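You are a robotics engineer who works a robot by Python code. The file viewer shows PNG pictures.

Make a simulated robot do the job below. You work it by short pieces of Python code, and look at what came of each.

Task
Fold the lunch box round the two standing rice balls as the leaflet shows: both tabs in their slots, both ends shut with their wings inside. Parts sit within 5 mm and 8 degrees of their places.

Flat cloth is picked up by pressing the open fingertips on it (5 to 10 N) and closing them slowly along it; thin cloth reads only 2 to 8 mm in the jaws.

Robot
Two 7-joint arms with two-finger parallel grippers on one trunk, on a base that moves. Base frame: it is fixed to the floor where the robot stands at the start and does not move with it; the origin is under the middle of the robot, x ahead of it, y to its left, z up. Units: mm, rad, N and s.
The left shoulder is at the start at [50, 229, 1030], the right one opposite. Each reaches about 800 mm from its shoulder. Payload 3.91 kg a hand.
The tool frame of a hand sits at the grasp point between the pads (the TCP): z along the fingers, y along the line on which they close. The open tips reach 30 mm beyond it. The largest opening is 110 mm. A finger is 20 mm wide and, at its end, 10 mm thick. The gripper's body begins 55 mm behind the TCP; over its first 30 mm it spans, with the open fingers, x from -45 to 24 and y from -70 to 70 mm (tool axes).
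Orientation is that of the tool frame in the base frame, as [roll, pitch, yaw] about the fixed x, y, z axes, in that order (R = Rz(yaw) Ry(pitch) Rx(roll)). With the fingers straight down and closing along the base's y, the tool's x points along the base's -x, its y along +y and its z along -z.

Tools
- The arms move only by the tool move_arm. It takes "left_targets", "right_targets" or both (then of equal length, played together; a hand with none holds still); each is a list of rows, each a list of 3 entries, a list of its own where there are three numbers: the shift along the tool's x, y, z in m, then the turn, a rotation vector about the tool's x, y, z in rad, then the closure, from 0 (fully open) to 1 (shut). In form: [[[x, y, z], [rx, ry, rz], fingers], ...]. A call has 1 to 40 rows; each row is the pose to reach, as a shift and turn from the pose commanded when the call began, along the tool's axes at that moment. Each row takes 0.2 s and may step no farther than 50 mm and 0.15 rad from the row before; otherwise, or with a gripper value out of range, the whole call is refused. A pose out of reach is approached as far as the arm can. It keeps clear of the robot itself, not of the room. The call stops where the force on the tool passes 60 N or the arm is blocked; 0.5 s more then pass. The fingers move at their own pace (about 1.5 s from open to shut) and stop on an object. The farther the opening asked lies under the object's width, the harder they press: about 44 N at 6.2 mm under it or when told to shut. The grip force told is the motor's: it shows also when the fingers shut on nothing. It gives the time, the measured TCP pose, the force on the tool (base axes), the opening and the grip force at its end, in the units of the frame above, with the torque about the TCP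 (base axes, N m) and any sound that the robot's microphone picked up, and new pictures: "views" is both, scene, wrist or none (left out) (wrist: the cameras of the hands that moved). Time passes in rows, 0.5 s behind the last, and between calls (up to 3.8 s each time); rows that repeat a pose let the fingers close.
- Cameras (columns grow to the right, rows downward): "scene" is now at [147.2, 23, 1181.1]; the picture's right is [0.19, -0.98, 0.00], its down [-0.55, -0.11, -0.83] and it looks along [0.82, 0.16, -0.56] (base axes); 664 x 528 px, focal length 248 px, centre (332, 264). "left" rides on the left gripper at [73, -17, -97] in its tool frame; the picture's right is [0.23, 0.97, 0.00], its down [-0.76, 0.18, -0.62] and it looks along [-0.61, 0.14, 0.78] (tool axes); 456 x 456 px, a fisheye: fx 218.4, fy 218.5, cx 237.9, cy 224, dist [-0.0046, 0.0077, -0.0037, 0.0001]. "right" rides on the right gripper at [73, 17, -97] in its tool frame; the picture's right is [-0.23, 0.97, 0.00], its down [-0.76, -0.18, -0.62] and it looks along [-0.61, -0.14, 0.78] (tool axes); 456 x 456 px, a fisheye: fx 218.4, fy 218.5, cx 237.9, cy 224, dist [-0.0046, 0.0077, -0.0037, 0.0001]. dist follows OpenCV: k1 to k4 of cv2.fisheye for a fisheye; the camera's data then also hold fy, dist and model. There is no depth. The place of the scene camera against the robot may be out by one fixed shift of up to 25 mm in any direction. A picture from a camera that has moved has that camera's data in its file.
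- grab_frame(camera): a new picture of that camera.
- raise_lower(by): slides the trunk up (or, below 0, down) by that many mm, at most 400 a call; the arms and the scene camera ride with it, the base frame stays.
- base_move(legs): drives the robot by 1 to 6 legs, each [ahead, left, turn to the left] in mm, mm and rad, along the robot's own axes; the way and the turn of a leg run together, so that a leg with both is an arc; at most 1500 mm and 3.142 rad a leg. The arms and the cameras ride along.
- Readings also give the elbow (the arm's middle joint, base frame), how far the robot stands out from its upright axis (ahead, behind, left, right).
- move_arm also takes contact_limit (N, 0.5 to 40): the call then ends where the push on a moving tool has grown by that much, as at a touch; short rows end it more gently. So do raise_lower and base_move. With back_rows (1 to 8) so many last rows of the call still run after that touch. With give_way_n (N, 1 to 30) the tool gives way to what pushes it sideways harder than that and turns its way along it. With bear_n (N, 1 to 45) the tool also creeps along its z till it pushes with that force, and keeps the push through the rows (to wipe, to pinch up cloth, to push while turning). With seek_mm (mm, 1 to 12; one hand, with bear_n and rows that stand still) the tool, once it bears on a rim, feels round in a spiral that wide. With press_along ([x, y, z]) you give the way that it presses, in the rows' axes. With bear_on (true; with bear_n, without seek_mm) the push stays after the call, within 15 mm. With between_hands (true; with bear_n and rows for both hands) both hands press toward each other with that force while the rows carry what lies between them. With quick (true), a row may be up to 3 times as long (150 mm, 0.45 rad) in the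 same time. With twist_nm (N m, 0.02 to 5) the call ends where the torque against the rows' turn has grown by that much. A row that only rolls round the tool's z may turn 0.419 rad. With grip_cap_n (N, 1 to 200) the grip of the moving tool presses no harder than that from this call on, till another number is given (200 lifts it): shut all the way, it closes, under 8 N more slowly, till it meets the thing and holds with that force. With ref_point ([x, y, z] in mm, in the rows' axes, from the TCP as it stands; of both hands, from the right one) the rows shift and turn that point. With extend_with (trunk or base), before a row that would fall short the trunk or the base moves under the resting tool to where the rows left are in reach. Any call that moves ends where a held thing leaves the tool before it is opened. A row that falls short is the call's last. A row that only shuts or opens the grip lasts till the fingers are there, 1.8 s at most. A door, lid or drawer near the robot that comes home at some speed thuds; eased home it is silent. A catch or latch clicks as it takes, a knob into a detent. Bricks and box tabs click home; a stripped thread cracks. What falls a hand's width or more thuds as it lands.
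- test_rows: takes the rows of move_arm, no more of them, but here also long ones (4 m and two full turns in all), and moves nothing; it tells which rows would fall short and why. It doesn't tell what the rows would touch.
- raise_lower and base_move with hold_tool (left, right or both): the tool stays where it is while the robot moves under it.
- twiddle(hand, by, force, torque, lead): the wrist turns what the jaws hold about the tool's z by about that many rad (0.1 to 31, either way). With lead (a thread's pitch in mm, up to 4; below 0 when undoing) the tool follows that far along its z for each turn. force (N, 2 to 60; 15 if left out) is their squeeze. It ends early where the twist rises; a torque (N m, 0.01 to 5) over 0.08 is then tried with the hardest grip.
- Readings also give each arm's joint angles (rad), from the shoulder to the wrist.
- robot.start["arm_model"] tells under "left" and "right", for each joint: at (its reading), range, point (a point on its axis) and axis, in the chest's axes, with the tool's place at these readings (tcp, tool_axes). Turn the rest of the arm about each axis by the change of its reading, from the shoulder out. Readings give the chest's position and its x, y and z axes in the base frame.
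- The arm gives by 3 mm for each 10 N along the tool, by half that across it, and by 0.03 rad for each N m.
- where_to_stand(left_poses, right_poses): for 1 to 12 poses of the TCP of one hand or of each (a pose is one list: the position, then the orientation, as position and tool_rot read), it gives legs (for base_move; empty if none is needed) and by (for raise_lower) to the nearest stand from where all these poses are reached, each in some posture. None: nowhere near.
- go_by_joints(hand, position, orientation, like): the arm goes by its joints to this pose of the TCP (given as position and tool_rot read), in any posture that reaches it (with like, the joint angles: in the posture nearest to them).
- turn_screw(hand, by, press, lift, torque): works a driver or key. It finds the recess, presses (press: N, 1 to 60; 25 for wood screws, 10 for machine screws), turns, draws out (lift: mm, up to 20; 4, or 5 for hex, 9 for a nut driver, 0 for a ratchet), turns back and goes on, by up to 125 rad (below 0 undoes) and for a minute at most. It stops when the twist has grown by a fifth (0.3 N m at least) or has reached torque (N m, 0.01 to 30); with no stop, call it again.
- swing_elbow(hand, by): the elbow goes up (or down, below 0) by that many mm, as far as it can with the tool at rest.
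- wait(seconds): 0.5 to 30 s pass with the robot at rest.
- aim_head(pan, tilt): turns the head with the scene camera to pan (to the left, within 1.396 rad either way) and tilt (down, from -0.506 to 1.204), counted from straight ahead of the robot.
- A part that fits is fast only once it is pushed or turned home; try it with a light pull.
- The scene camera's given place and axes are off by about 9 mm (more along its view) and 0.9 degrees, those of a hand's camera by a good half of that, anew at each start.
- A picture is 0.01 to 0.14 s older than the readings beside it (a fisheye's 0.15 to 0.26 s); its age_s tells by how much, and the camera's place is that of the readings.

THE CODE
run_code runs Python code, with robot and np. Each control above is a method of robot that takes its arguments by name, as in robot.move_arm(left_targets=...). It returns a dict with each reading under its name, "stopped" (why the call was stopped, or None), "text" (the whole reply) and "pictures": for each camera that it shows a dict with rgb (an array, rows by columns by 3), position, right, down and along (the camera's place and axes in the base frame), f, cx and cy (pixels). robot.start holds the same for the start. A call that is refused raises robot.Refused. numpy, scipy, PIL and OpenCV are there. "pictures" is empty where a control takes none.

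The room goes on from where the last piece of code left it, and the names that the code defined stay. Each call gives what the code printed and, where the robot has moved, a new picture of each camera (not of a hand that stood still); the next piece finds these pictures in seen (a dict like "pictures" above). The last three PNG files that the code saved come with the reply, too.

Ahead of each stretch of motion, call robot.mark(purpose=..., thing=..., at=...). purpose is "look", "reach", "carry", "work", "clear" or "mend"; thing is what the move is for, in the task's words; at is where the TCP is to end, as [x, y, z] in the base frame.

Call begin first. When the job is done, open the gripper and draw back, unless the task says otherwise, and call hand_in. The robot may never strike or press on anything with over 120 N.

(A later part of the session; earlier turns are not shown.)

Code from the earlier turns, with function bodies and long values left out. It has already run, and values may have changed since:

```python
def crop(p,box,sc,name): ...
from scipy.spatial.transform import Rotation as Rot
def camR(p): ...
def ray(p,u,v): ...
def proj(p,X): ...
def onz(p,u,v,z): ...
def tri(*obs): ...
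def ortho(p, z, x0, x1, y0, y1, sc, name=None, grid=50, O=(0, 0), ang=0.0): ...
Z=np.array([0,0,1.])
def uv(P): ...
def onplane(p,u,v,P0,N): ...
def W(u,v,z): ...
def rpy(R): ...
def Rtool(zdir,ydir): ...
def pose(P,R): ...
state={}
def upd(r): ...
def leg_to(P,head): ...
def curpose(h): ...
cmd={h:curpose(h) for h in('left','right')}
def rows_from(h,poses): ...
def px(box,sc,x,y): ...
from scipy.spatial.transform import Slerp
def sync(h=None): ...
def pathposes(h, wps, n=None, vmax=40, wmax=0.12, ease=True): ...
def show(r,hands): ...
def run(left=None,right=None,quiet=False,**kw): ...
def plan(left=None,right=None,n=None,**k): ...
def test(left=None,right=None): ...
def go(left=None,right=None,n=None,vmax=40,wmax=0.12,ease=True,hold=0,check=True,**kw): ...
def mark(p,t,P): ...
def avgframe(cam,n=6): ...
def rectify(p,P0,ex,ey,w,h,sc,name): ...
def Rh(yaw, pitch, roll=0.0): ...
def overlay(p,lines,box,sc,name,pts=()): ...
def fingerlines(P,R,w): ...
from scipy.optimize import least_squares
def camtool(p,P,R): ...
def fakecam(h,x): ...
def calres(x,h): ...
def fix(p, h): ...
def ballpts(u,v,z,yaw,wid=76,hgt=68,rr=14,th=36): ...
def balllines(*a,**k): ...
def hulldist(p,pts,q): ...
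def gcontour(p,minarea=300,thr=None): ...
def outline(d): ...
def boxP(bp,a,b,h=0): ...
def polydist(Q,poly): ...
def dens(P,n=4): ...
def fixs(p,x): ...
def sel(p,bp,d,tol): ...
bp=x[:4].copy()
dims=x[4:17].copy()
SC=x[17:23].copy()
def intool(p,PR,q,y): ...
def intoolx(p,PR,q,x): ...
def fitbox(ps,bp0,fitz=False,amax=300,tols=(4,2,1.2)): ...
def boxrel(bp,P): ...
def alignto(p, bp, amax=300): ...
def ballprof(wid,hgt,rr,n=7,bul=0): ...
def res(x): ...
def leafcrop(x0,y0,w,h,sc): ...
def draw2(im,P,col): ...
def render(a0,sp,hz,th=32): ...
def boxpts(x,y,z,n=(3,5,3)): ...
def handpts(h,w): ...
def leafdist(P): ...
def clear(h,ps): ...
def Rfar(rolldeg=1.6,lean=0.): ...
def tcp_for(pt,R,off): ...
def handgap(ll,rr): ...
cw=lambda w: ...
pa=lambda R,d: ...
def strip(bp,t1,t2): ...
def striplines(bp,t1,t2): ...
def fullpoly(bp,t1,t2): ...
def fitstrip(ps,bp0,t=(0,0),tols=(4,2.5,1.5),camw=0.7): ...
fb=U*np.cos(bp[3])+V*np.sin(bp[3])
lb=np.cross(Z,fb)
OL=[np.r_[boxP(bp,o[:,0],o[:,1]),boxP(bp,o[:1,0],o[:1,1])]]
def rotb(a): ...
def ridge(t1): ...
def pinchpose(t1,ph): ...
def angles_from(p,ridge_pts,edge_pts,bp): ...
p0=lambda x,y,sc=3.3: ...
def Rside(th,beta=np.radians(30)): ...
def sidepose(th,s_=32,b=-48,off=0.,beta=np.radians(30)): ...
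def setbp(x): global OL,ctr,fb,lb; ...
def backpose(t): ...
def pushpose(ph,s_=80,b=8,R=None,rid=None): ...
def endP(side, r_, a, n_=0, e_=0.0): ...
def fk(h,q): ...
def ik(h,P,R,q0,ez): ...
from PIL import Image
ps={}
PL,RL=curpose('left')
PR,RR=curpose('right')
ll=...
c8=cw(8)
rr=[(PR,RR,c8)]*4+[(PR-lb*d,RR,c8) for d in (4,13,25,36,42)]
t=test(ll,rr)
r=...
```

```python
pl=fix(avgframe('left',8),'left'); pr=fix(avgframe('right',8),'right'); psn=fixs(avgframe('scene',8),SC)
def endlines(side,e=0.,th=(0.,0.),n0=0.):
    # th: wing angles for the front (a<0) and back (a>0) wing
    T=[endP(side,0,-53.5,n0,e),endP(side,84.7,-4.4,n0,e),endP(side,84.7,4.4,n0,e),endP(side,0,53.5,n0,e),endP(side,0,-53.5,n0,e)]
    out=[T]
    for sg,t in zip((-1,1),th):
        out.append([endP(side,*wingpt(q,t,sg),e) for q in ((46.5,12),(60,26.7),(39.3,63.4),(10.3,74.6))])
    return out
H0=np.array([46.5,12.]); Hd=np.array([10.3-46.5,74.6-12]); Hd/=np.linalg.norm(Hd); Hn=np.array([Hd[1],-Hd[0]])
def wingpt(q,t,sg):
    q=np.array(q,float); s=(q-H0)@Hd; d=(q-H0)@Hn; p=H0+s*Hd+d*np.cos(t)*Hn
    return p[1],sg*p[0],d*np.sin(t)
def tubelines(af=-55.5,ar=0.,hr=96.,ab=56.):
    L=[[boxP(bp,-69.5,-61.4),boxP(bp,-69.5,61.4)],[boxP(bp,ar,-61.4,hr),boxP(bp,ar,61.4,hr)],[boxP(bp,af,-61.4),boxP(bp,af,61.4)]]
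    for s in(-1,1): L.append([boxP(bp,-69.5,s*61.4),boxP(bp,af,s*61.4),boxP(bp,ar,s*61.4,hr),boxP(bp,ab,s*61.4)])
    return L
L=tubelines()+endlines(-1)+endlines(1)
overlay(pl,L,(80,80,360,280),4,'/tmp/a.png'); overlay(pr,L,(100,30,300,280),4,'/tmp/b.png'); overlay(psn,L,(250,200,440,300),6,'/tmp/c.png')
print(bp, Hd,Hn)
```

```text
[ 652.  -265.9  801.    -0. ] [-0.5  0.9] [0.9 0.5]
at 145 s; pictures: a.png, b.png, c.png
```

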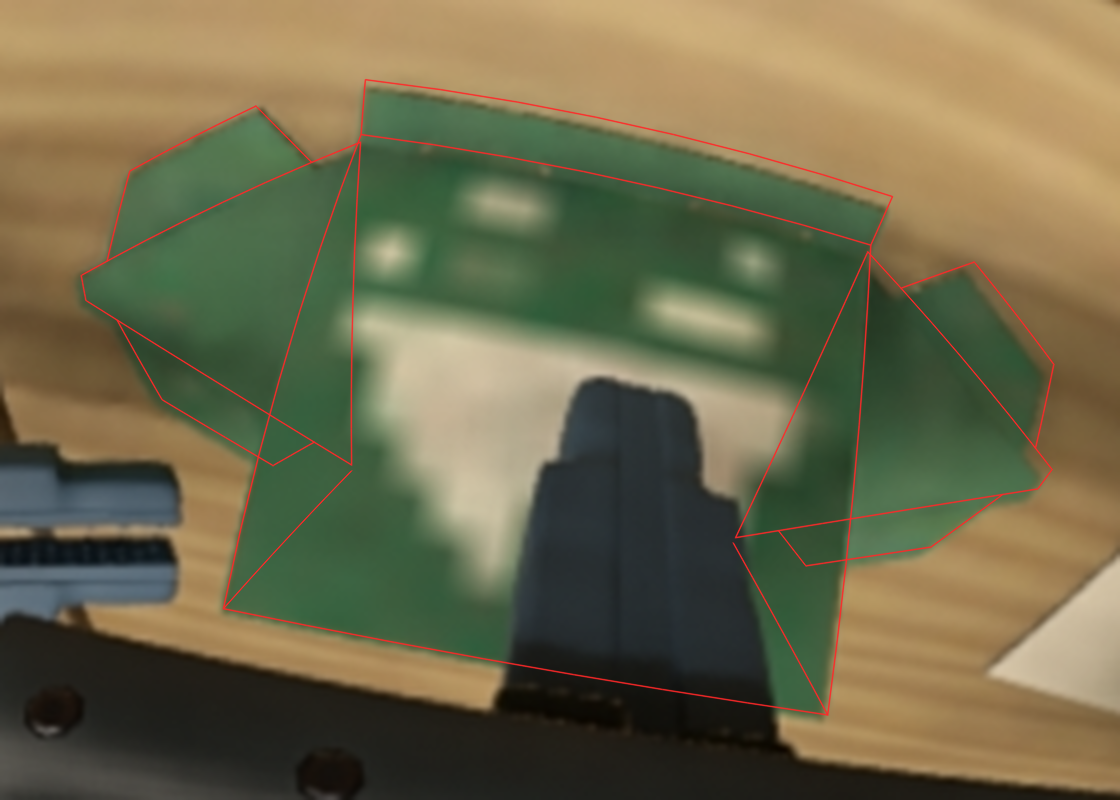

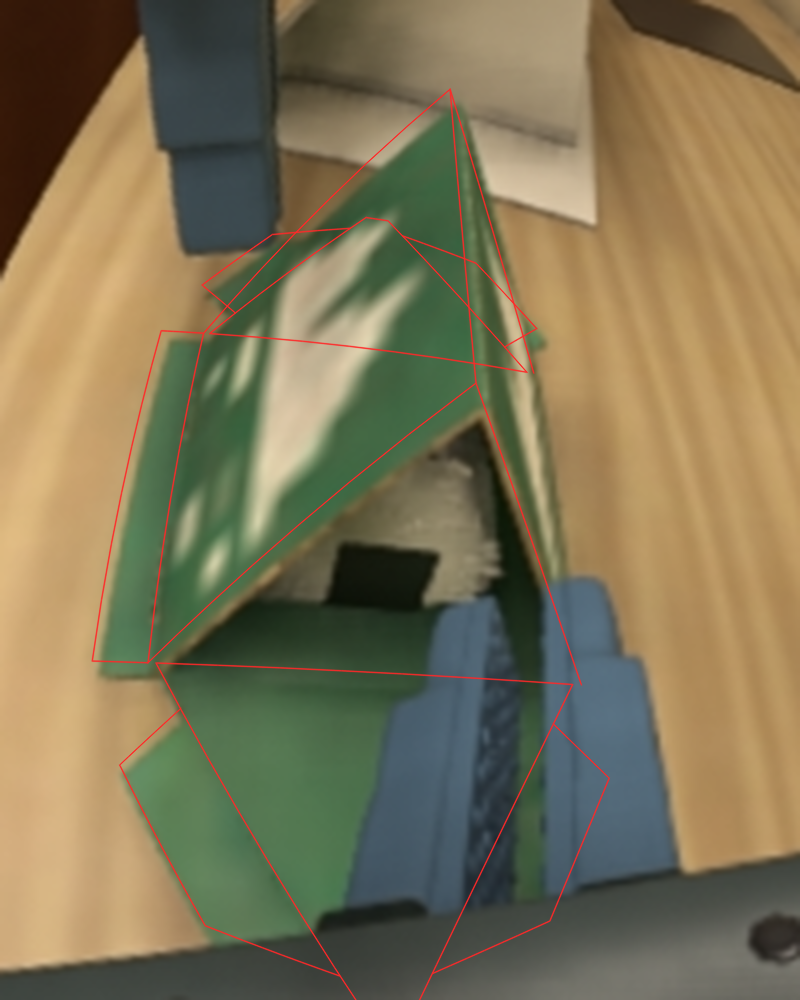

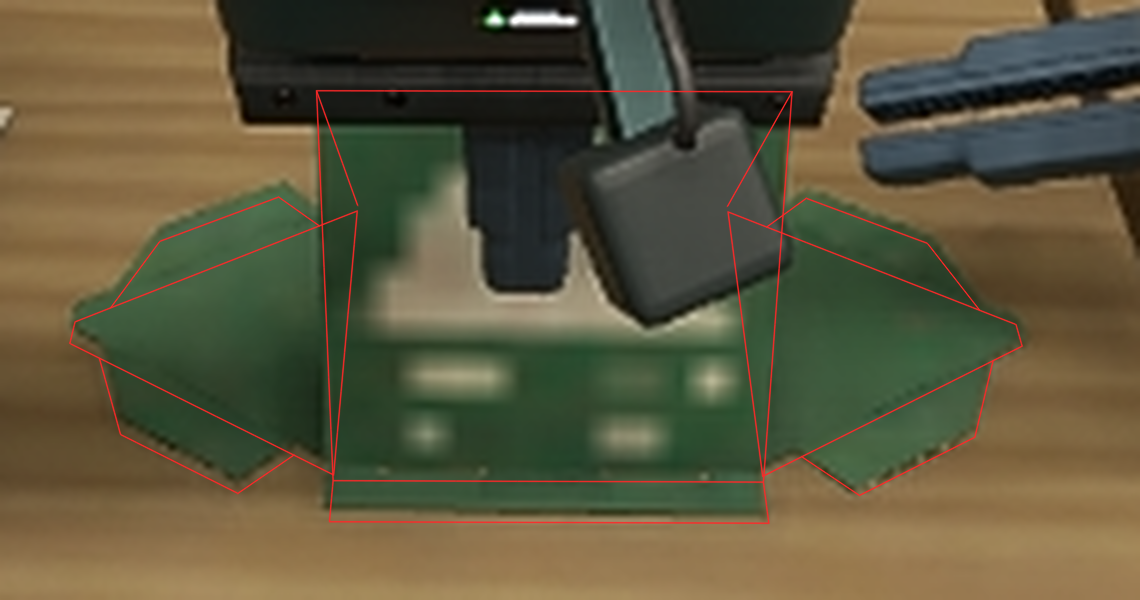

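```python
Rw=Rh(bp[3]-np.pi/2,0)
print(np.array([fb,lb,Z])@Rw)
def workpose(side,e,n=11.,r_=45.,w=46.,lean=0.):
    R=Rh(bp[3]+side*np.pi/2*(1),0) if False else Rh(bp[3]+side*np.pi/2,lean)
    return (tcp_for(endP(side,r_,0,n,e),R,(10,0,30)),R,cw(w))
print(boxrel(bp,workpose(-1,0)[0]),np.array([fb,lb,Z])@workpose(-1,0)[1])
rs=[workpose(-1,0,-2,43,106)]+[workpose(-1,np.radians(e)) for e in (0,20,45,60,72)]
for b0 in (20,30):
  for pitch in (0,15,30):
    for roll in (15,25,35):
        R=Rh(bp[3],np.radians(pitch),np.radians(-roll))
        P=tcp_for(boxP(bp,0,b0,97),R,(0,0,30))
        print(b0,pitch,roll,boxrel(bp,P),handgap([(P,R,1)]*len(rs),rs).round(),clear('left',[(P,R,1)]).round())
```

```text
[[-0.  1.  0.]
 [ 1.  0.  0.]
 [ 0.  0. -1.]]
[  -0.  -116.4   41. ] [[-0.  1.  0.]
 [ 1.  0.  0.]
 [ 0.  0. -1.]]
20 0 15 [  0.   27.8 126. ] [18. 23.  8.  1.  1.  8.] [59.]
20 0 25 [ -0.   32.7 124.2] [23. 31. 25.  6.  4.  4.] [38.]
20 0 35 [ -0.   37.2 121.6] [29. 36. 38. 18. 11.  6.] [18.]
20 15 15 [ -7.8  27.5 125. ] [17. 24. 10.  5.  9.  6.] [68.]
20 15 25 [ -7.8  32.2 123.3] [23. 31. 27.  8.  4.  3.] [44.]
20 15 35 [ -7.8  36.6 120.7] [29. 36. 40. 21. 13.  6.] [24.]
20 30 15 [-15.   26.7 122.1] [21. 29. 19. 10.  8.  6.] [80.]
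20 30 25 [-15.   31.  120.5] [26. 33. 33. 15.  5.  9.] [62.]
20 30 35 [-15.   34.9 118.3] [31. 38. 43. 30. 21. 12.] [48.]
30 0 15 [  0.   37.8 126. ] [27. 29. 14.  6.  5.  1.] [49.]
30 0 25 [ -0.   42.7 124.2] [32. 39. 30. 12.  7.  6.] [28.]
30 0 35 [ -0.   47.2 121.6] [38. 44. 45. 25. 14.  9.] [10.]
30 15 15 [ -7.8  37.5 125. ] [27. 32. 17.  4.  3.  8.] [59.]
30 15 25 [ -7.8  42.2 123.3] [33. 39. 33. 15.  7.  4.] [36.]
30 15 35 [ -7.8  46.6 120.7] [39. 45. 48. 28. 17. 11.] [15.]
30 30 15 [-15.   36.7 122.1] [29. 36. 24.  4.  8.  9.] [71.]
30 30 25 [-15.   41.  120.5] [34. 41. 39. 23. 11.  4.] [53.]
30 30 35 [-15.   44.9 118.3] [40. 46. 49. 35. 25. 19.] [39.]
at 145 s; pictures: none, as the robot has not moved
```

```python
setbp(bp+np.array([2.0,0,0,0]))
rs=[workpose(-1,0,0,53,104)]+[workpose(-1,np.radians(e),11,42) for e in (0,45,60,72)]
def anchorpose(h,b,yaw,pitch,roll,hr=97.,a=0.):
    sg=1 if h=='left' else -1
    R=Rot.from_rotvec(-fb*sg*np.radians(roll)).as_matrix()@Rot.from_rotvec(-lb*np.radians(pitch)).as_matrix()@Rh(bp[3]+np.radians(yaw),0)
    # lowest tip edge that crosses the ridge
    return (tcp_for(boxP(bp,a,b,hr),R,(0,sg*10*(roll>0),30)),R,1.)
for yaw in (0,-20,-40):
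  for pitch in (12,20,28):
    for roll in (10,20,30):
        A=anchorpose('left',52,yaw,pitch,roll)
        print(yaw,pitch,roll,boxrel(bp,A[0]),handgap([A]*len(rs),rs).round(),clear('left',[A]).round())
print(np.array([fb,lb,Z])@anchorpose('left',52,0,20,20)[1])
```

```text
0 12 10 [ -6.2  47.2 127.6] [45. 30.  7.  3.  8.] [57.]
0 12 20 [ -6.2  52.6 128. ] [52. 43. 18. 10.  6.] [32.]
0 12 30 [ -6.2  58.  127.4] [57. 49. 33. 23. 18.] [11.]
0 20 10 [-10.3  47.  126.5] [46. 30.  8.  7. 11.] [61.]
0 20 20 [-10.3  52.2 126.9] [52. 44. 20. 10.  7.] [42.]
0 20 30 [-10.3  57.4 126.4] [57. 50. 34. 25. 20.] [27.]
0 28 10 [-14.1  46.8 124.8] [47. 34.  4.  8.  8.] [67.]
0 28 20 [-14.1  51.7 125.3] [53. 45. 25. 14.  7.] [48.]
0 28 30 [-14.1  56.6 124.9] [57. 50. 38. 30. 26.] [32.]
-20 12 10 [ -9.6  47.7 126.8] [39. 24.  8. 13. 10.] [67.]
-20 12 20 [ -9.6  53.  127.1] [51. 43. 11.  4. 10.] [43.]
-20 12 30 [ -9.6  58.2 126.5] [55. 48. 31. 21. 13.] [20.]
-20 20 10 [-13.5  47.4 125.2] [40. 27. 12.  8.  3.] [73.]
-20 20 20 [-13.5  52.4 125.6] [51. 44. 17. 14. 12.] [52.]
-20 20 30 [-13.5  57.4 125.1] [55. 49. 34. 24. 18.] [29.]
-20 28 10 [-17.1  47.1 123.1] [43. 32. 22. 16. 15.] [77.]
-20 28 20 [-17.1  51.7 123.6] [52. 46. 26. 23. 21.] [59.]
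-20 28 30 [-17.1  56.3 123.2] [55. 50. 38. 31. 27.] [40.]
-40 12 10 [-12.5  49.3 125.9] [47. 36. 12.  8. 11.] [60.]
-40 12 20 [-12.5  54.4 125.9] [54. 47. 25. 18. 10.] [43.]
-40 12 30 [-12.5  59.4 125.1] [56. 52. 38. 27. 21.] [27.]
-40 20 10 [-16.3  49.  123.9] [51. 41. 21. 13. 10.] [68.]
-40 20 20 [-16.3  53.7 124. ] [55. 49. 31. 24. 17.] [51.]
-40 20 30 [-16.3  58.4 123.3] [57. 53. 41. 33. 28.] [36.]
-40 28 10 [-19.8  48.5 121.4] [53. 48. 27. 23. 18.] [72.]
-40 28 20 [-19.8  52.8 121.7] [56. 52. 38. 30. 25.] [60.]
-40 28 30 [-19.8  57.1 121.2] [57. 55. 46. 40. 34.] [46.]
[[-0.9 -0.   0.3]
 [-0.1  0.9 -0.3]
 [-0.3 -0.3 -0.9]]
at 145 s; pictures: none, as the robot has not moved
```

```python
def tubedist(P):
    d=np.array([boxrel(bp,p) for p in P]); a,b,h=d.T
    s=np.maximum((np.abs(a)*0.866+h*0.5)-49.5,h-98); sb=np.abs(b)-61.4
    return np.where((s>0)&(sb>0),np.hypot(s,sb),np.maximum(s,sb))
def boxclear(h,ps): return np.array([tubedist(P+handpts(h,110*(1-c))@R.T).min() for P,R,c in ps])
def ridgecontact(P,R,ar=0.):
    C=np.array([boxrel(bp,P+R@np.array(c)) for c in [(10,10,30),(10,-10,30),(-10,-10,30),(-10,10,30)]]); out=[]
    for A,B in zip(C,np.roll(C,-1,0)):
        if (A[0]-ar)*(B[0]-ar)<0: out.append(A+(B-A)*(ar-A[0])/(B[0]-A[0]))
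    return min(out,key=lambda q:q[2]),C
AL=anchorpose('left',52,-20,25,28,hr=97)
print(ridgecontact(*AL[:2]))
sync()
PL,RL=cmd['left']; PR,RR=cmd['right']
ALup=(AL[0]+Z*12,AL[1],1)
Rmid=Slerp([0,1],Rot.from_matrix([RL,AL[1]]))(0.4).as_matrix()
WR=workpose(-1,0,16,53,104)
Rm2=Slerp([0,1],Rot.from_matrix([RR,WR[1]]))(0.55).as_matrix()
ll,rr=plan([(boxP(bp,-36,26,134),Rmid,1),ALup],[(boxP(bp,2,-126,76),Rm2,cw(80)),WR],wmax=0.13)
print(len(ll),test(ll,rr)); print(handgap(ll,rr).round(),clear('left',ll).round(),boxclear('left',ll).round(),boxclear('right',rr).round(),sep='\n')
```

```text
(array([ 0., 52., 97.]), array([[ -8.5,  53.2,  91.9],
       [-14.7,  35.2,  98.2],
       [  2.3,  32.9, 108.4],
       [  8.5,  50.8, 102.1]]))
11 every row is in reach
[76. 74. 71. 67. 63. 51. 42. 42. 52. 63. 57.]
[119. 113. 106.  97.  88.  78.  69.  61.  53.  47.  43.]
[24. 23. 22. 20. 17. 13. 13. 14. 14. 12. 10.]
[27. 30. 33. 37. 41. 45. 46. 48. 49. 41. 30.]
at 145 s; pictures: scene
```

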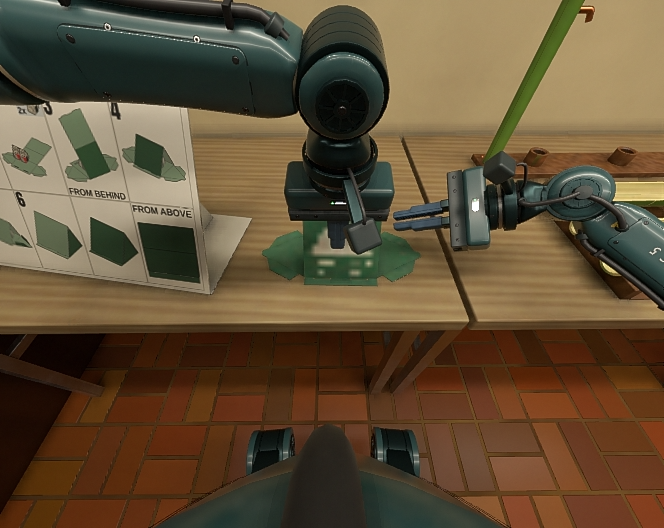

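```python
WR=workpose(-1,0,17,53,104,lean=np.radians(8)); print(np.array([fb,lb,Z])@WR[1])
Rm2=Slerp([0,1],Rot.from_matrix([RR,WR[1]]))(0.55).as_matrix()
ll,rr=plan([(boxP(bp,-36,26,134),Rmid,1),ALup],[(boxP(bp,2,-126,76),Rm2,cw(80)),WR],wmax=0.13)
t=test(ll,rr); print(len(ll),t); print(handgap(ll,rr).round(),boxclear('right',rr).round(),sep='\n')
if 'every row is in reach' in t and WR[1][:,2]@lb>0:
    mark('reach','right end wings',rr[-1][0])
    r=run(ll,rr)
```

```text
[[-0.   1.   0. ]
 [ 1.   0.  -0.1]
 [-0.1  0.  -1. ]]
12 every row is in reach
[75. 73. 69. 64. 59. 47. 35. 32. 42. 52. 42. 34.]
[27. 30. 33. 36. 40. 44. 46. 48. 49. 40. 29. 19.]
at 145 s; pictures: scene
```

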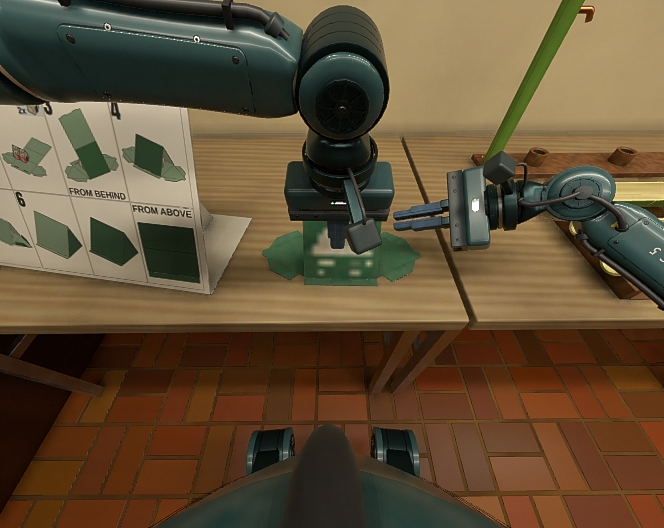

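```python
def workpose(side,e,n=11.,r_=45.,w=46.,lean=0.,a=0.):
    R=Rh(bp[3]+side*np.pi/2,-lean)   # lean>0: wrist away from the box
    return (tcp_for(endP(side,r_,a,n,e),R,(10,0,30)),R,cw(w))
WR=workpose(-1,0,17,53,104,lean=np.radians(8)); print(np.array([fb,lb,Z])@WR[1])
Rm2=Slerp([0,1],Rot.from_matrix([RR,WR[1]]))(0.55).as_matrix()
ll,rr=plan([(boxP(bp,-36,26,134),Rmid,1),ALup],[(boxP(bp,2,-126,76),Rm2,cw(80)),WR],wmax=0.13)
t=test(ll,rr); print(len(ll),t); print(handgap(ll,rr).round(),boxclear('right',rr).round(),sep='\n')
if 'every row is in reach' in t and WR[1][:,2]@lb>0:
    mark('reach','right end wings',rr[-1][0])
    r=run(ll,rr)
```

```text
[[-0.   1.  -0. ]
 [ 1.   0.   0.1]
 [ 0.1 -0.  -1. ]]
10 every row is in reach
[77. 75. 73. 71. 67. 58. 54. 57. 66. 76.]
[27. 30. 33. 37. 42. 45. 47. 49. 51. 41.]
left uvz [ 639.9 -207.8  939.2] cmd [ 638.7 -209.9  937.1] rot err 0.4 F [ 0.2 -0.2 -0.5] w 0.2 grip 34.3 q [1.803, 0.705, -1.623, 2.115, 1.372, -1.049, 1.253] elbow [ 486.8  165.8 1088.8]
right uvz [ 652.9 -392.9  845.1] cmd [ 652.9 -394.3  846.3] rot err 0.4 F [0.2 0.4 0.2] w 104.2 grip 0.0 q [1.206, 0.677, -1.094, 1.819, -1.726, 1.751, -0.497] elbow [ 491.  -659.2  950.5]
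stopped: None ["left joints allow a turn about the tool's z of: [4.189, -1.745]", "right joints allow a turn about the tool's z of: [3.491, -2.443]"] chest z 1033.0
at 147 s; pictures: scene, right, left
```

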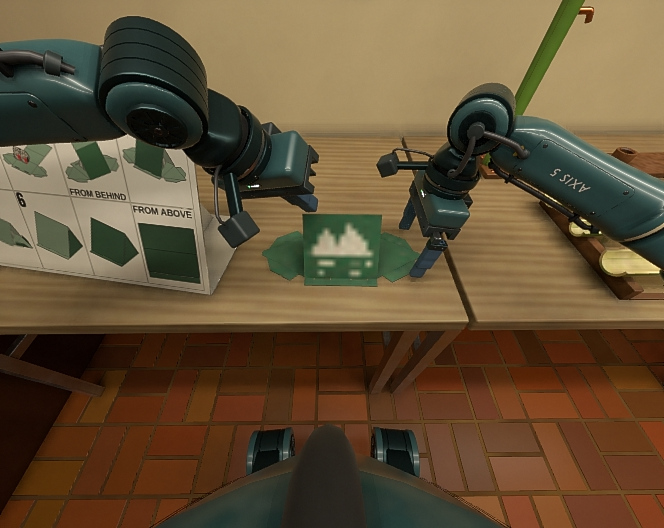

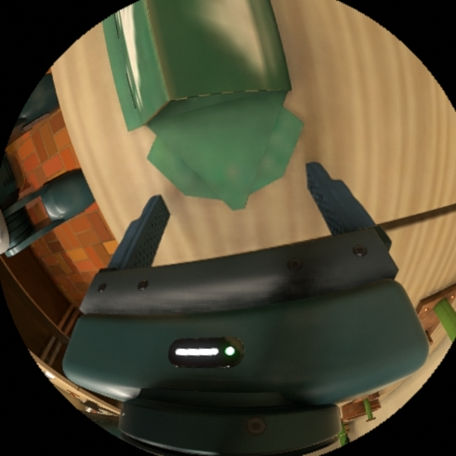

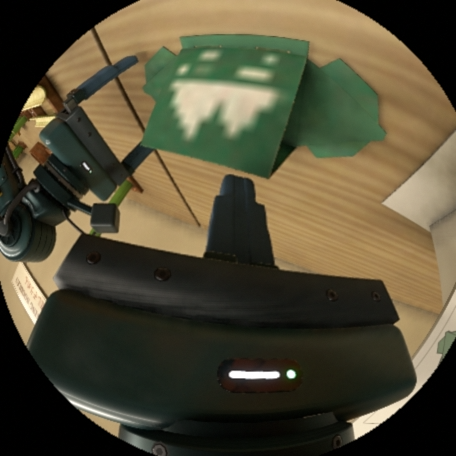

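```python
pl=fix(avgframe('left',8),'left'); pr=fix(avgframe('right',8),'right'); psn=fixs(avgframe('scene',8),SC)
def linedist(Q,p,lines):
    best=np.full(len(Q),1e9); sg=np.zeros(len(Q))
    for L in lines:
        L=np.array(L); pp=proj(p,np.concatenate([np.linspace(a,b,6,endpoint=False) for a,b in zip(L[:-1],L[1:])]+[L[-1:]]))
        A=pp[:-1];D=pp[1:]-A; t=np.clip(((Q[:,None]-A)*D).sum(2)/np.maximum((D*D).sum(1),1e-9),0,1); E=Q[:,None]-A-t[...,None]*D; dd=np.linalg.norm(E,axis=2); i=dd.argmin(1); k=np.arange(len(Q))
        d=dd[k,i]; s=np.sign(D[i,0]*E[k,i,1]-D[i,1]*E[k,i,0]); m=d<best; best[m]=d[m]; sg[m]=s[m]
    return best*sg
def flatend(side): 
    h=[(53.5,0),(46.5,12),(60,26.7),(39.3,63.4),(10.3,74.6),(4.4,84.7)]
    return [endP(side,r_,-a) for a,r_ in h]+[endP(side,r_,a) for a,r_ in h[::-1]]
def lipline(): return [boxP(bp,-56,-61.4),boxP(bp,-69.5,-61.4),boxP(bp,-69.5,61.4),boxP(bp,-56,61.4)]
def fitlines(p,fn,x0,tols=(5,2.5,1.3),prior=None,xs=None):
    x=np.array(x0,float); C=gcontour(p)
    for tol in tols:
        Q=C[np.abs(linedist(C,p,fn(x)))<tol][::2]
        f=least_squares(lambda y:np.r_[linedist(Q,p,fn(y)),(y-x0)*(prior if prior is not None else 1e-3)],x,loss='soft_l1',f_scale=0.4,x_scale=xs if xs is not None else 1.,diff_step=None); x=f.x
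    return x,np.std(f.fun),len(Q)
bp0=bp.copy()
def withbp(fn):
    def g(y):
        old=bp.copy(); bp[:]=bp0+np.array([y[0],y[1],y[2],np.radians(y[3])]); L=fn(); bp[:]=old; return L
    return g
for nm,p,fn in (('R',pr,lambda:[flatend(-1),lipline()]),('L',pl,lambda:[flatend(1),lipline(),flatend(-1)[:4]]),('S',psn,lambda:[flatend(1)[:-2],lipline(),flatend(-1)[:-2]])):
    for pz in (10,0.01): print(nm,[np.round(k,2) for k in fitlines(p,withbp(fn),np.zeros(4),prior=np.array([.01,.01,pz,.01]))])
L=tubelines()+endlines(-1)+endlines(1)
overlay(pl,L,(120,20,400,220),4,'/tmp/a.png'); overlay(pr,L+fingerlines(*curpose('right'),state['right_width']),(90,10,370,270),4,'/tmp/b.png'); overlay(psn,L,(250,180,460,300),6,'/tmp/c.png')
```

```text
R [array([ 0.2, -0.7, -2.2, -1.4]), np.float64(0.89), np.int64(810)]
R [array([ 0.1, -0.8, -2.3, -1.4]), np.float64(0.44), np.int64(809)]
L [array([ 2.1, -1.6, -0.8, -0.8]), np.float64(0.43), np.int64(809)]
L [array([ 2.1, -1.6, -0.9, -0.8]), np.float64(0.33), np.int64(808)]
S [array([ 2.1, -0.4,  0. , -1. ]), np.float64(0.2), np.int64(501)]
S [array([ 1.8, -0.5,  0.4, -1. ]), np.float64(0.2), np.int64(502)]
at 147 s; pictures: a.png, b.png, c.png
```

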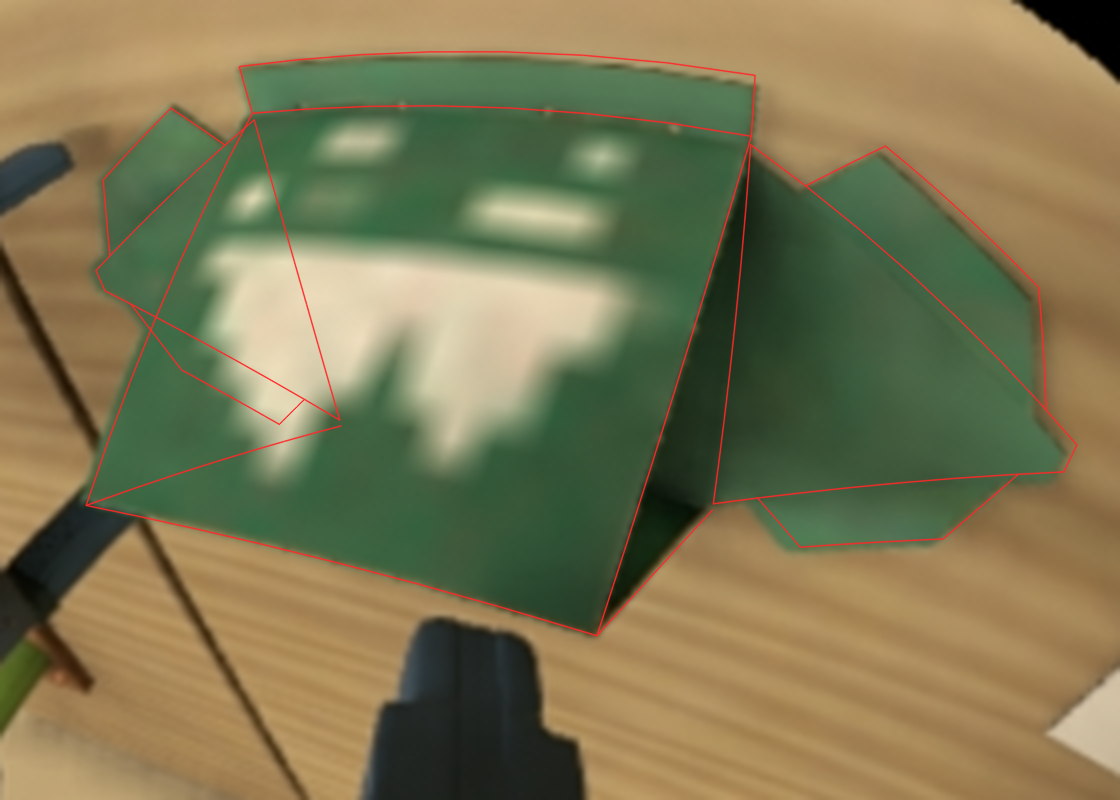

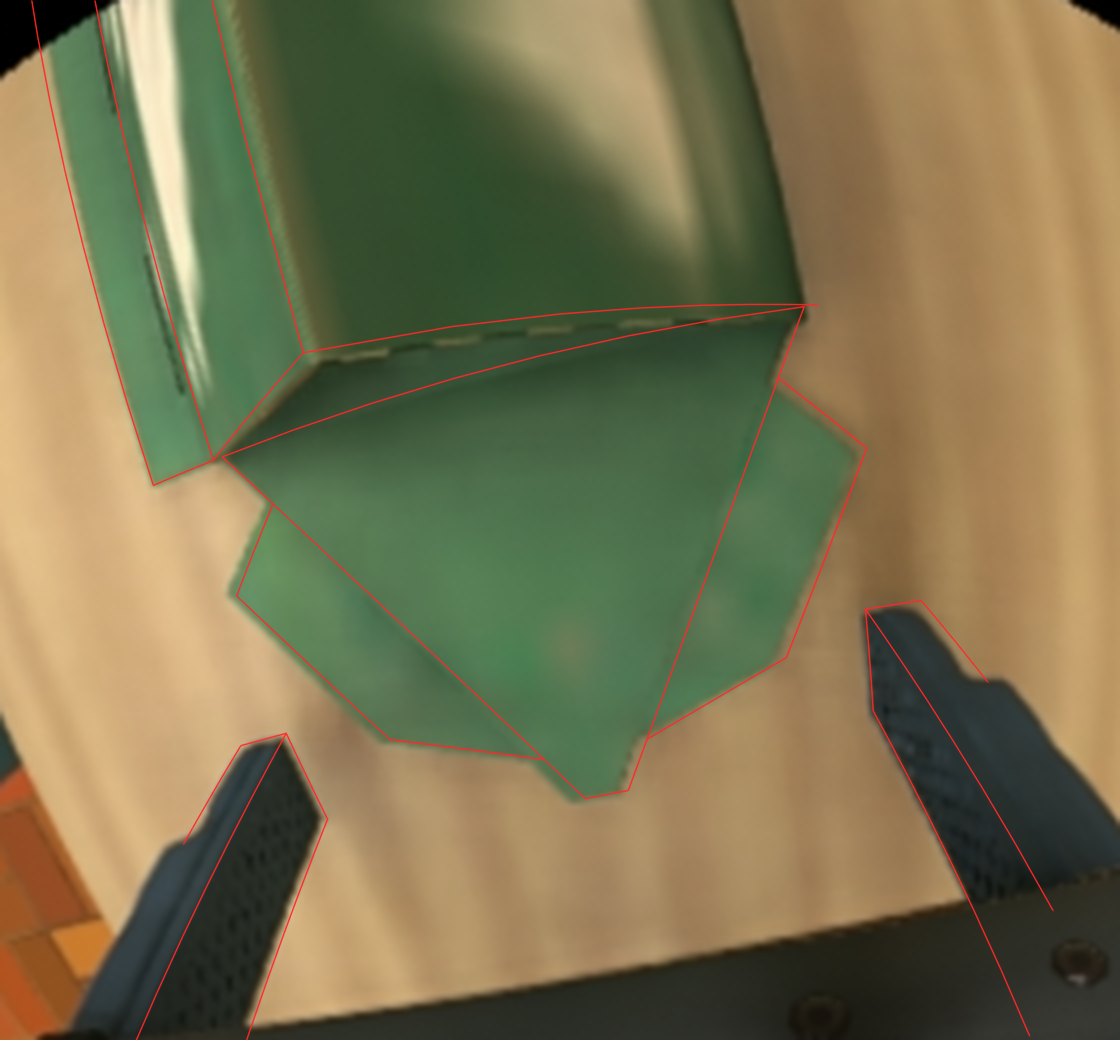

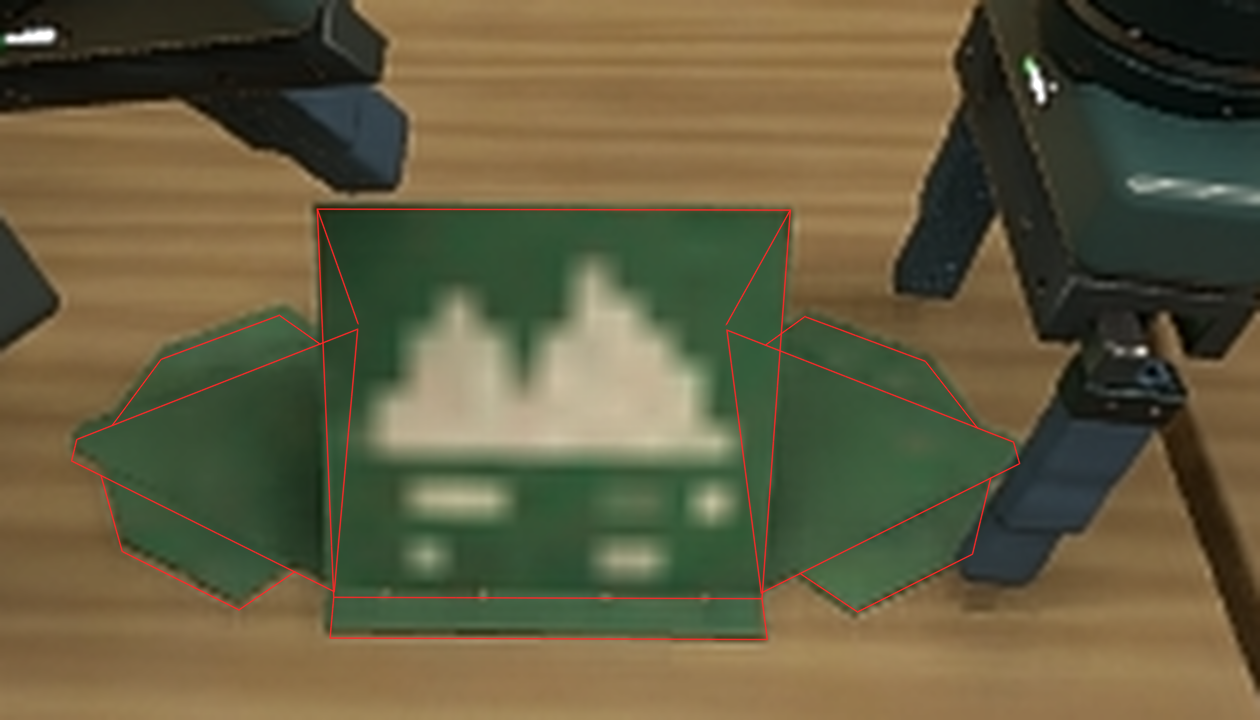

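```python
bpR=bp0+np.array([0.1,-0.8,-1.8,np.radians(-1.3)]); bpL=bp0+np.array([2.1,-1.6,-0.8,np.radians(-0.8)])
setbp(bpL); sync()
PL,RL=cmd['left']; c,C=ridgecontact(PL,RL); print(c,C)
tg=PL+lb*(53-c[1])-fb*C[[0,3],0].mean()-Z*(c[2]-98.5)
print(boxrel(bp,tg),ridgecontact(tg,RL)[0])
ll=[(PL+(tg-PL)*s,RL,1) for s in (0.45,0.85,1,1,1,1,1,1)]
t=test(ll); print(t)
if 'every row is in reach' in t:
    mark('reach','lunch box ridge',tg)
    r=run(ll,None,bear_n=9,press_along=[float(x) for x in RL.T@(-Z)],bear_on=True)
    print(r['text'][:600]); print(ridgecontact(*curpose('left'))[0])
```

```text
[  0.   55.6 112.9] [[-10.1  56.9 106.8]
 [-16.1  38.9 112.9]
 [  0.9  36.7 123.2]
 [  6.9  54.7 117.1]]
[-16.   56.7 124.6] [ 0.  53.2 97.5]
every row is in reach
left uvz [ 639.7 -209.8  925.3] cmd [ 639.7 -209.8  925.3] rot err 0.0 F [-1.3  3.4  8.9] w 0.2 grip 33.8 q [1.766, 0.703, -1.637, 2.122, 1.311, -1.028, 1.276] elbow [ 490.   164.1 1080. ]
stopped: None ["left joints allow a turn about the tool's z of: [4.363, -1.745]"] chest z 1032.9
time_s: 149.0
left_position: [671.4, 49.2, 925.3]
left_tool_rot: [-2.77, 0.549, -2.896]
left_ft_force: [-2.5, 2.7, 8.9]
left_mean force: [-2.54, 2.93, 11.24]
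left_still pressing with: 9
left_torque: [0.1, -0.1, 0.05]
left_width: 0.2
left_grip_force: 33.8
left_joint angles: [1.766, 0.703, -1.637, 2.122, 1.311, -1.028, 1.276]
left_elbow: [390.8, 338.1, 1080.0]
right_position: [753.3, -115.3, 845.6]
right_tool_rot: [-3.14, -0.136, 1.954]
right_ft_force: [0.1, -0.2, -0.4]
right_mean force: [0.12, 0.1, 0.31]
right_torque: [-0.01, -0.01, -0.01]
right_width: 104.2
right_grip_force: 0.1
right_joint an
[ 0.  53.6 99.1]
at 149 s; pictures: scene, left
```

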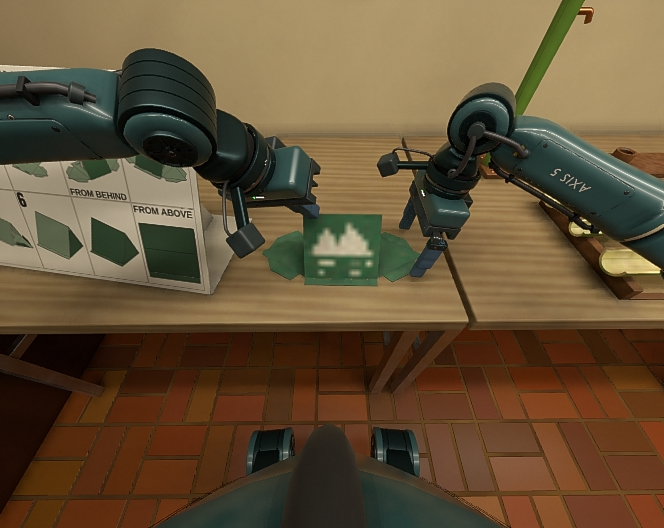

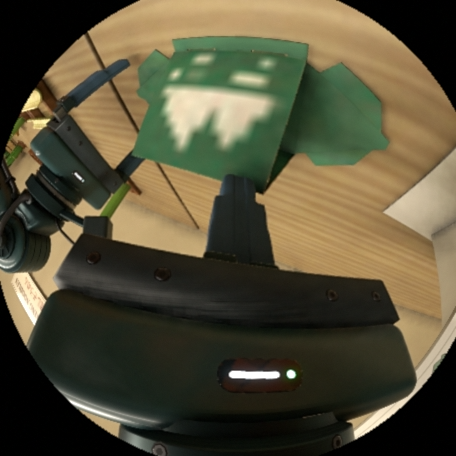

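```python
sync(); PL,RL=cmd['left']; PL0=PL.copy()
ll=[(PL+lb*d,RL,1) for d in (1.5,4,7,9.5,10.5,10.5)]
mark('work','lunch box: raise right end wings off the table',ll[-1][0])
r=run(ll,None,bear_n=9,press_along=[float(x) for x in RL.T@(-Z)],bear_on=True)
print(boxrel(bp,curpose('left')[0])-boxrel(bp,PL0))
pr=fix(avgframe('right',6),'right'); psn=fixs(avgframe('scene',6),SC)
crop(psn,(230,150,480,310),5,'/tmp/c.png'); crop(pr,(90,10,370,270),3,'/tmp/b.png')
```

```text
left uvz [ 639.7 -201.6  924.8] cmd [ 639.7 -201.6  924.8] rot err 0.0 F [-0.  -1.2  9.1] w 0.2 grip 33.8 q [1.763, 0.738, -1.634, 2.135, 1.319, -1.018, 1.248] elbow [ 483.5  173.7 1076.6]
stopped: None ["left joints allow a turn about the tool's z of: [4.363, -1.745]"] chest z 1033.0
[-0.2  8.1 -0.5]
at 150 s; pictures: scene, left, c.png, b.png
```

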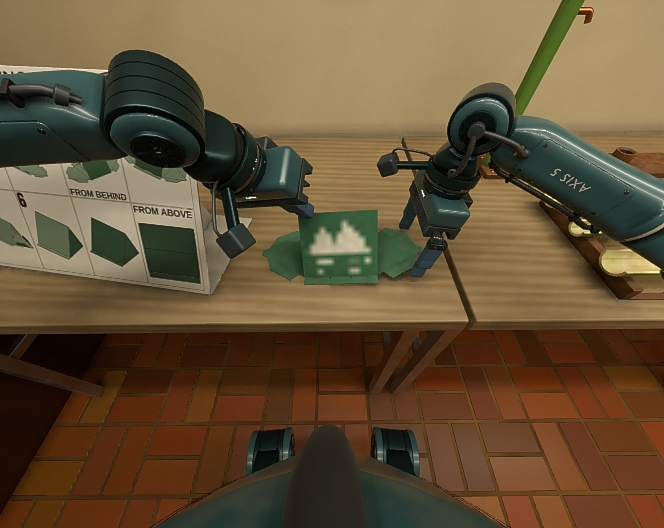

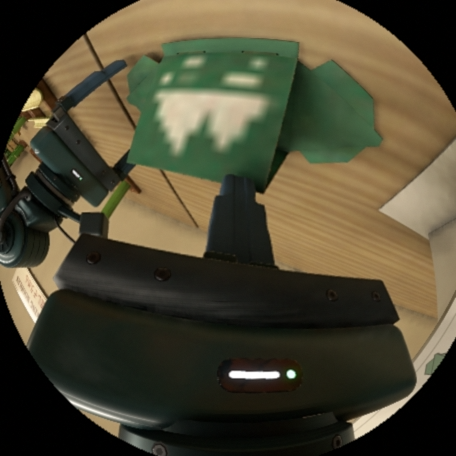

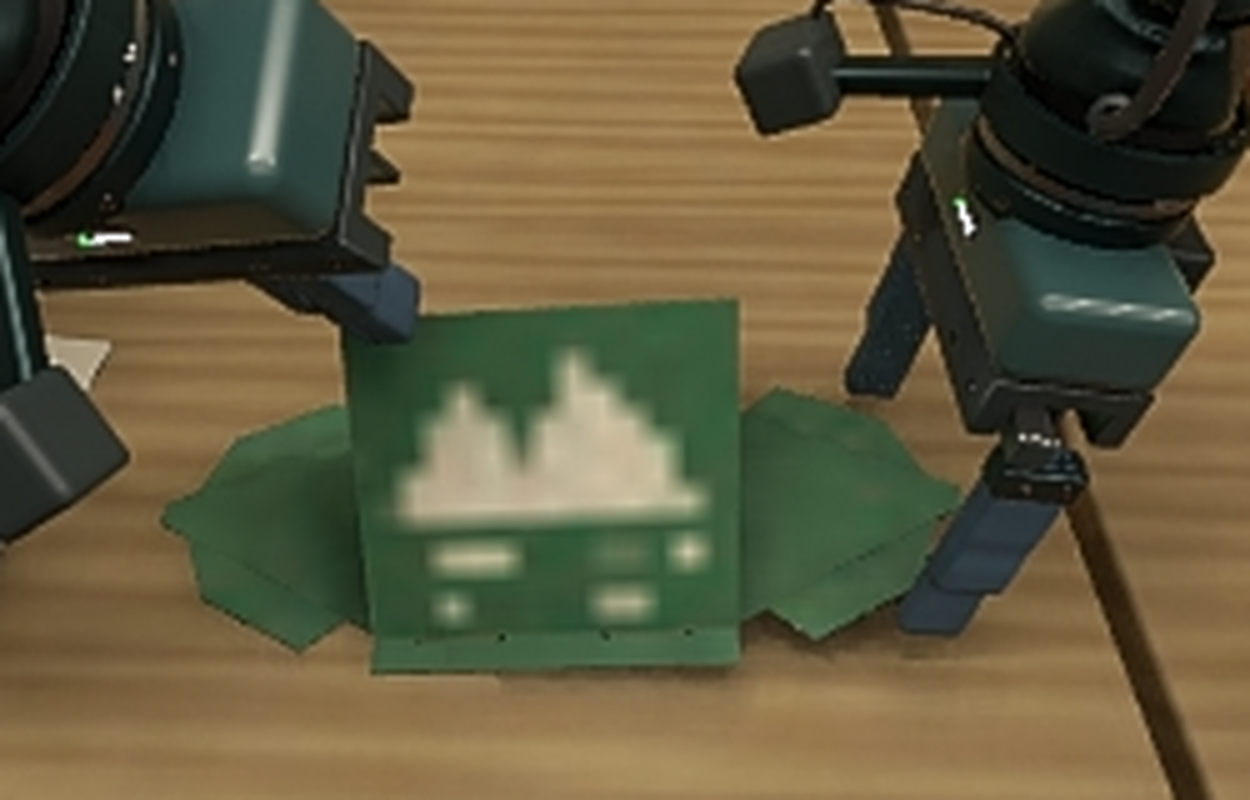

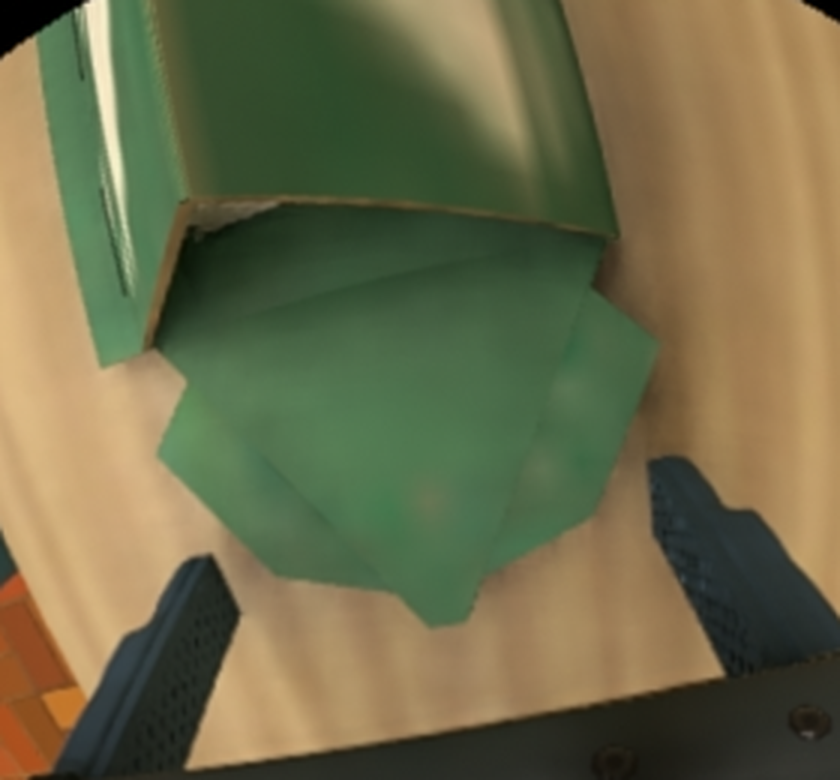

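```python
setbp(bpR); bp0=bp.copy()
def endshape(side,y):
    # y: da,db,dz,yaw deg,e deg,th front deg,th back deg
    old=bp.copy(); bp[:]=bp0+np.array([y[0],y[1],y[2],np.radians(y[3])]); e=np.radians(y[4]); pts=[]
    for sg,t in ((-1,y[5]),(1,y[6])):
        h=[endP(side,0,sg*53.5,0,e)]+[endP(side,*wingpt(q,np.radians(t),sg),e) for q in ((46.5,12),(60,26.7),(39.3,63.4),(10.3,74.6))]+[endP(side,84.7,sg*4.4,0,e)]
        pts+=h if sg<0 else h[::-1]
    bp[:]=old; return pts
y,s,n=fitlines(pr,lambda y:[endshape(-1,y)],np.array([0,0,9,0,3,0,0.]),prior=np.array([.01,.01,.01,.01,.01,1,1]),tols=(5,2.5,1.3,1.3)); print(y.round(2),s,n)
E=np.array([boxrel(bp,p) for p in endshape(-1,y)]); print(E.round(1))
y2,s,n=fitlines(psn,lambda y:[endshape(-1,y)[:-1]],np.array([2,0,11,0,3,0,0.]),prior=np.array([.01,.01,.01,.01,.01,1,1]),tols=(2,1.3)); print(y2.round(2),s,n)
overlay(pr,[endshape(-1,y)]+fingerlines(*curpose('right'),state['right_width']),(90,10,370,270),4,'/tmp/b.png')
print(boxrel(bp,curpose('right')[0]+curpose('right')[1]@np.array([10,0,30])))
```

```text
[ 0.6  0.2 11.1  0.4  4.7  0.7 -0.9] 0.2651274403314984 592
[[ -52.5  -61.6   11.1]
 [ -45.4  -73.5   12.1]
 [ -58.8  -88.2   13.5]
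 [ -37.8 -124.7   16.5]
 [  -8.7 -135.6   17.2]
 [  -2.8 -145.7   18.1]
 [   6.  -145.6   18.1]
 [  11.9 -135.5   17.2]
 [  40.8 -124.1   16. ]
 [  61.2  -87.4   13. ]
 [  47.6  -72.8   12.1]
 [  54.5  -60.8   11.1]]
[-3.   2.4 16.3  0.3  5.6  0.1  0.4] 0.2994393832239471 190
[   2.5 -112.5   18. ]
at 150 s; pictures: b.png
```

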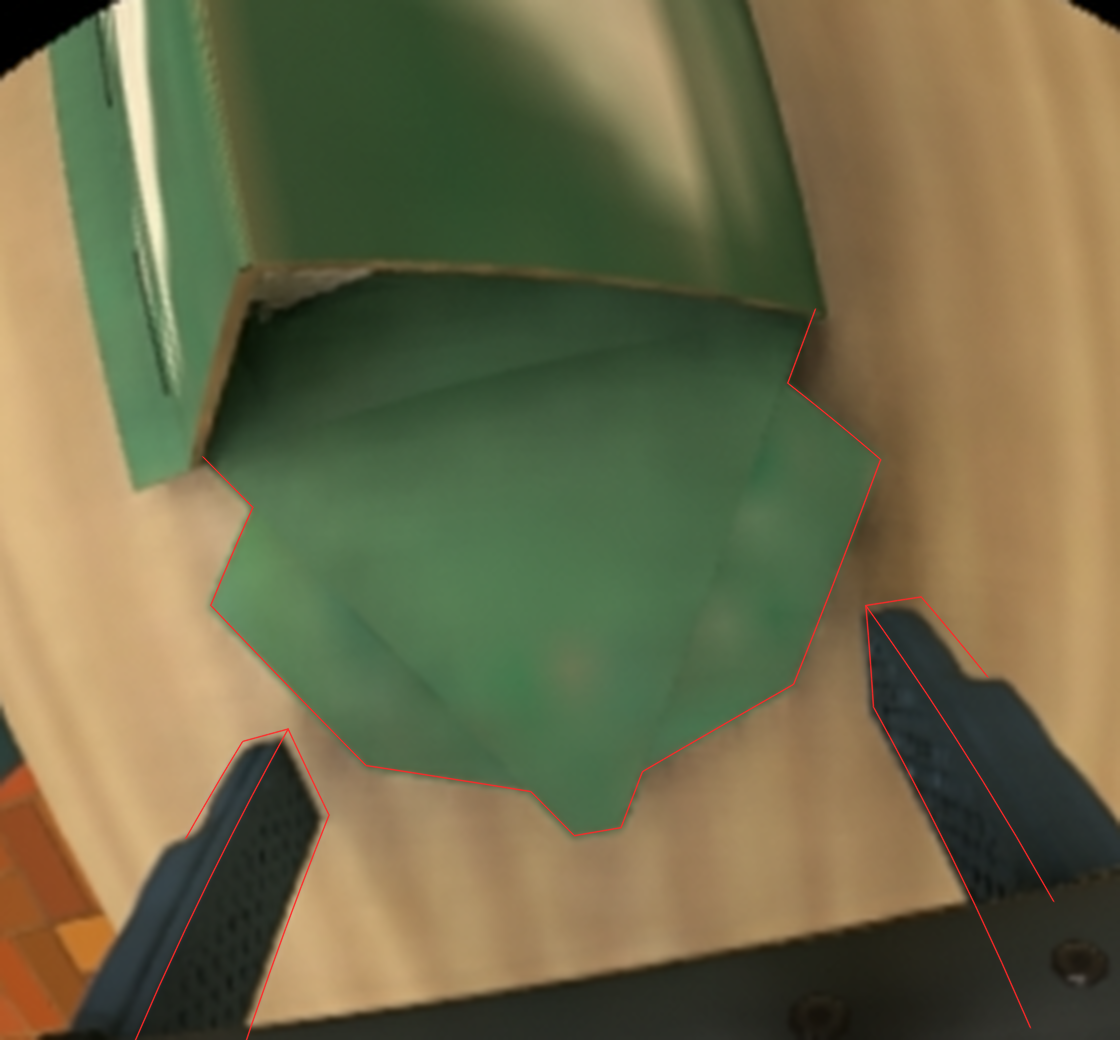

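```python
bpR=bp0+np.array([0.5,0.,0,np.radians(0.4)]); setbp(bpR); sync()
W1=workpose(-1,0,5.5,53.5,96,lean=np.radians(8))
rr=pathposes('right',[W1],n=3)
t=test(None,rr); print(t)
if 'every row is in reach' in t:
    mark('reach','right end wings',W1[0])
    r=run(None,rr+[W1])
    P,R=curpose('right'); print(boxrel(bp,P+R@np.array([10,0,30])))
    r=run(None,[(W1[0],W1[1],cw(85))]*2,grip_cap_n=2)
    print(state['time_s'])
pr=fix(avgframe('right',6),'right')
y,s,n=fitlines(pr,lambda y:[endshape(-1,y)],np.array([.6,.2,11,.4,4.7,0,0.]),prior=np.array([.01,.01,.5,.01,.01,.01,.01]),tols=(5,2.5,1.3,1.3)); print(y.round(2),s,n)
overlay(pr,[endshape(-1,y)]+fingerlines(*curpose('right'),state['right_width']),(90,10,370,270),4,'/tmp/b.png')
```

```text
every row is in reach
right uvz [ 650.9 -394.9  833.7] cmd [ 651.4 -395.6  833. ] rot err 0.4 F [ 0.9 -0.2 -0.4] w 95.9 grip 0.0 q [1.176, 0.693, -1.1, 1.827, -1.744, 1.717, -0.497] elbow [ 487.7 -662.7  946.7]
stopped: None ["right joints allow a turn about the tool's z of: [3.491, -2.443]"] chest z 1032.9
[  -0.6 -114.1    6.2]
right uvz [ 650.7 -395.3  833.6] cmd [ 651.4 -395.6  833. ] rot err 0.4 F [ 1.  -0.5 -0.1] w 87.5 grip 4.3 q [1.175, 0.695, -1.1, 1.833, -1.747, 1.716, -0.496] elbow [ 487.  -665.   944.8]
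stopped: None ["right joints allow a turn about the tool's z of: [3.491, -2.443]"] chest z 1032.9
152.9
[ 1.1  0.5 12.5  0.1  6.6 -0.6 -1.8] 0.2799754606405268 587
at 153 s; pictures: scene, right, b.png
```

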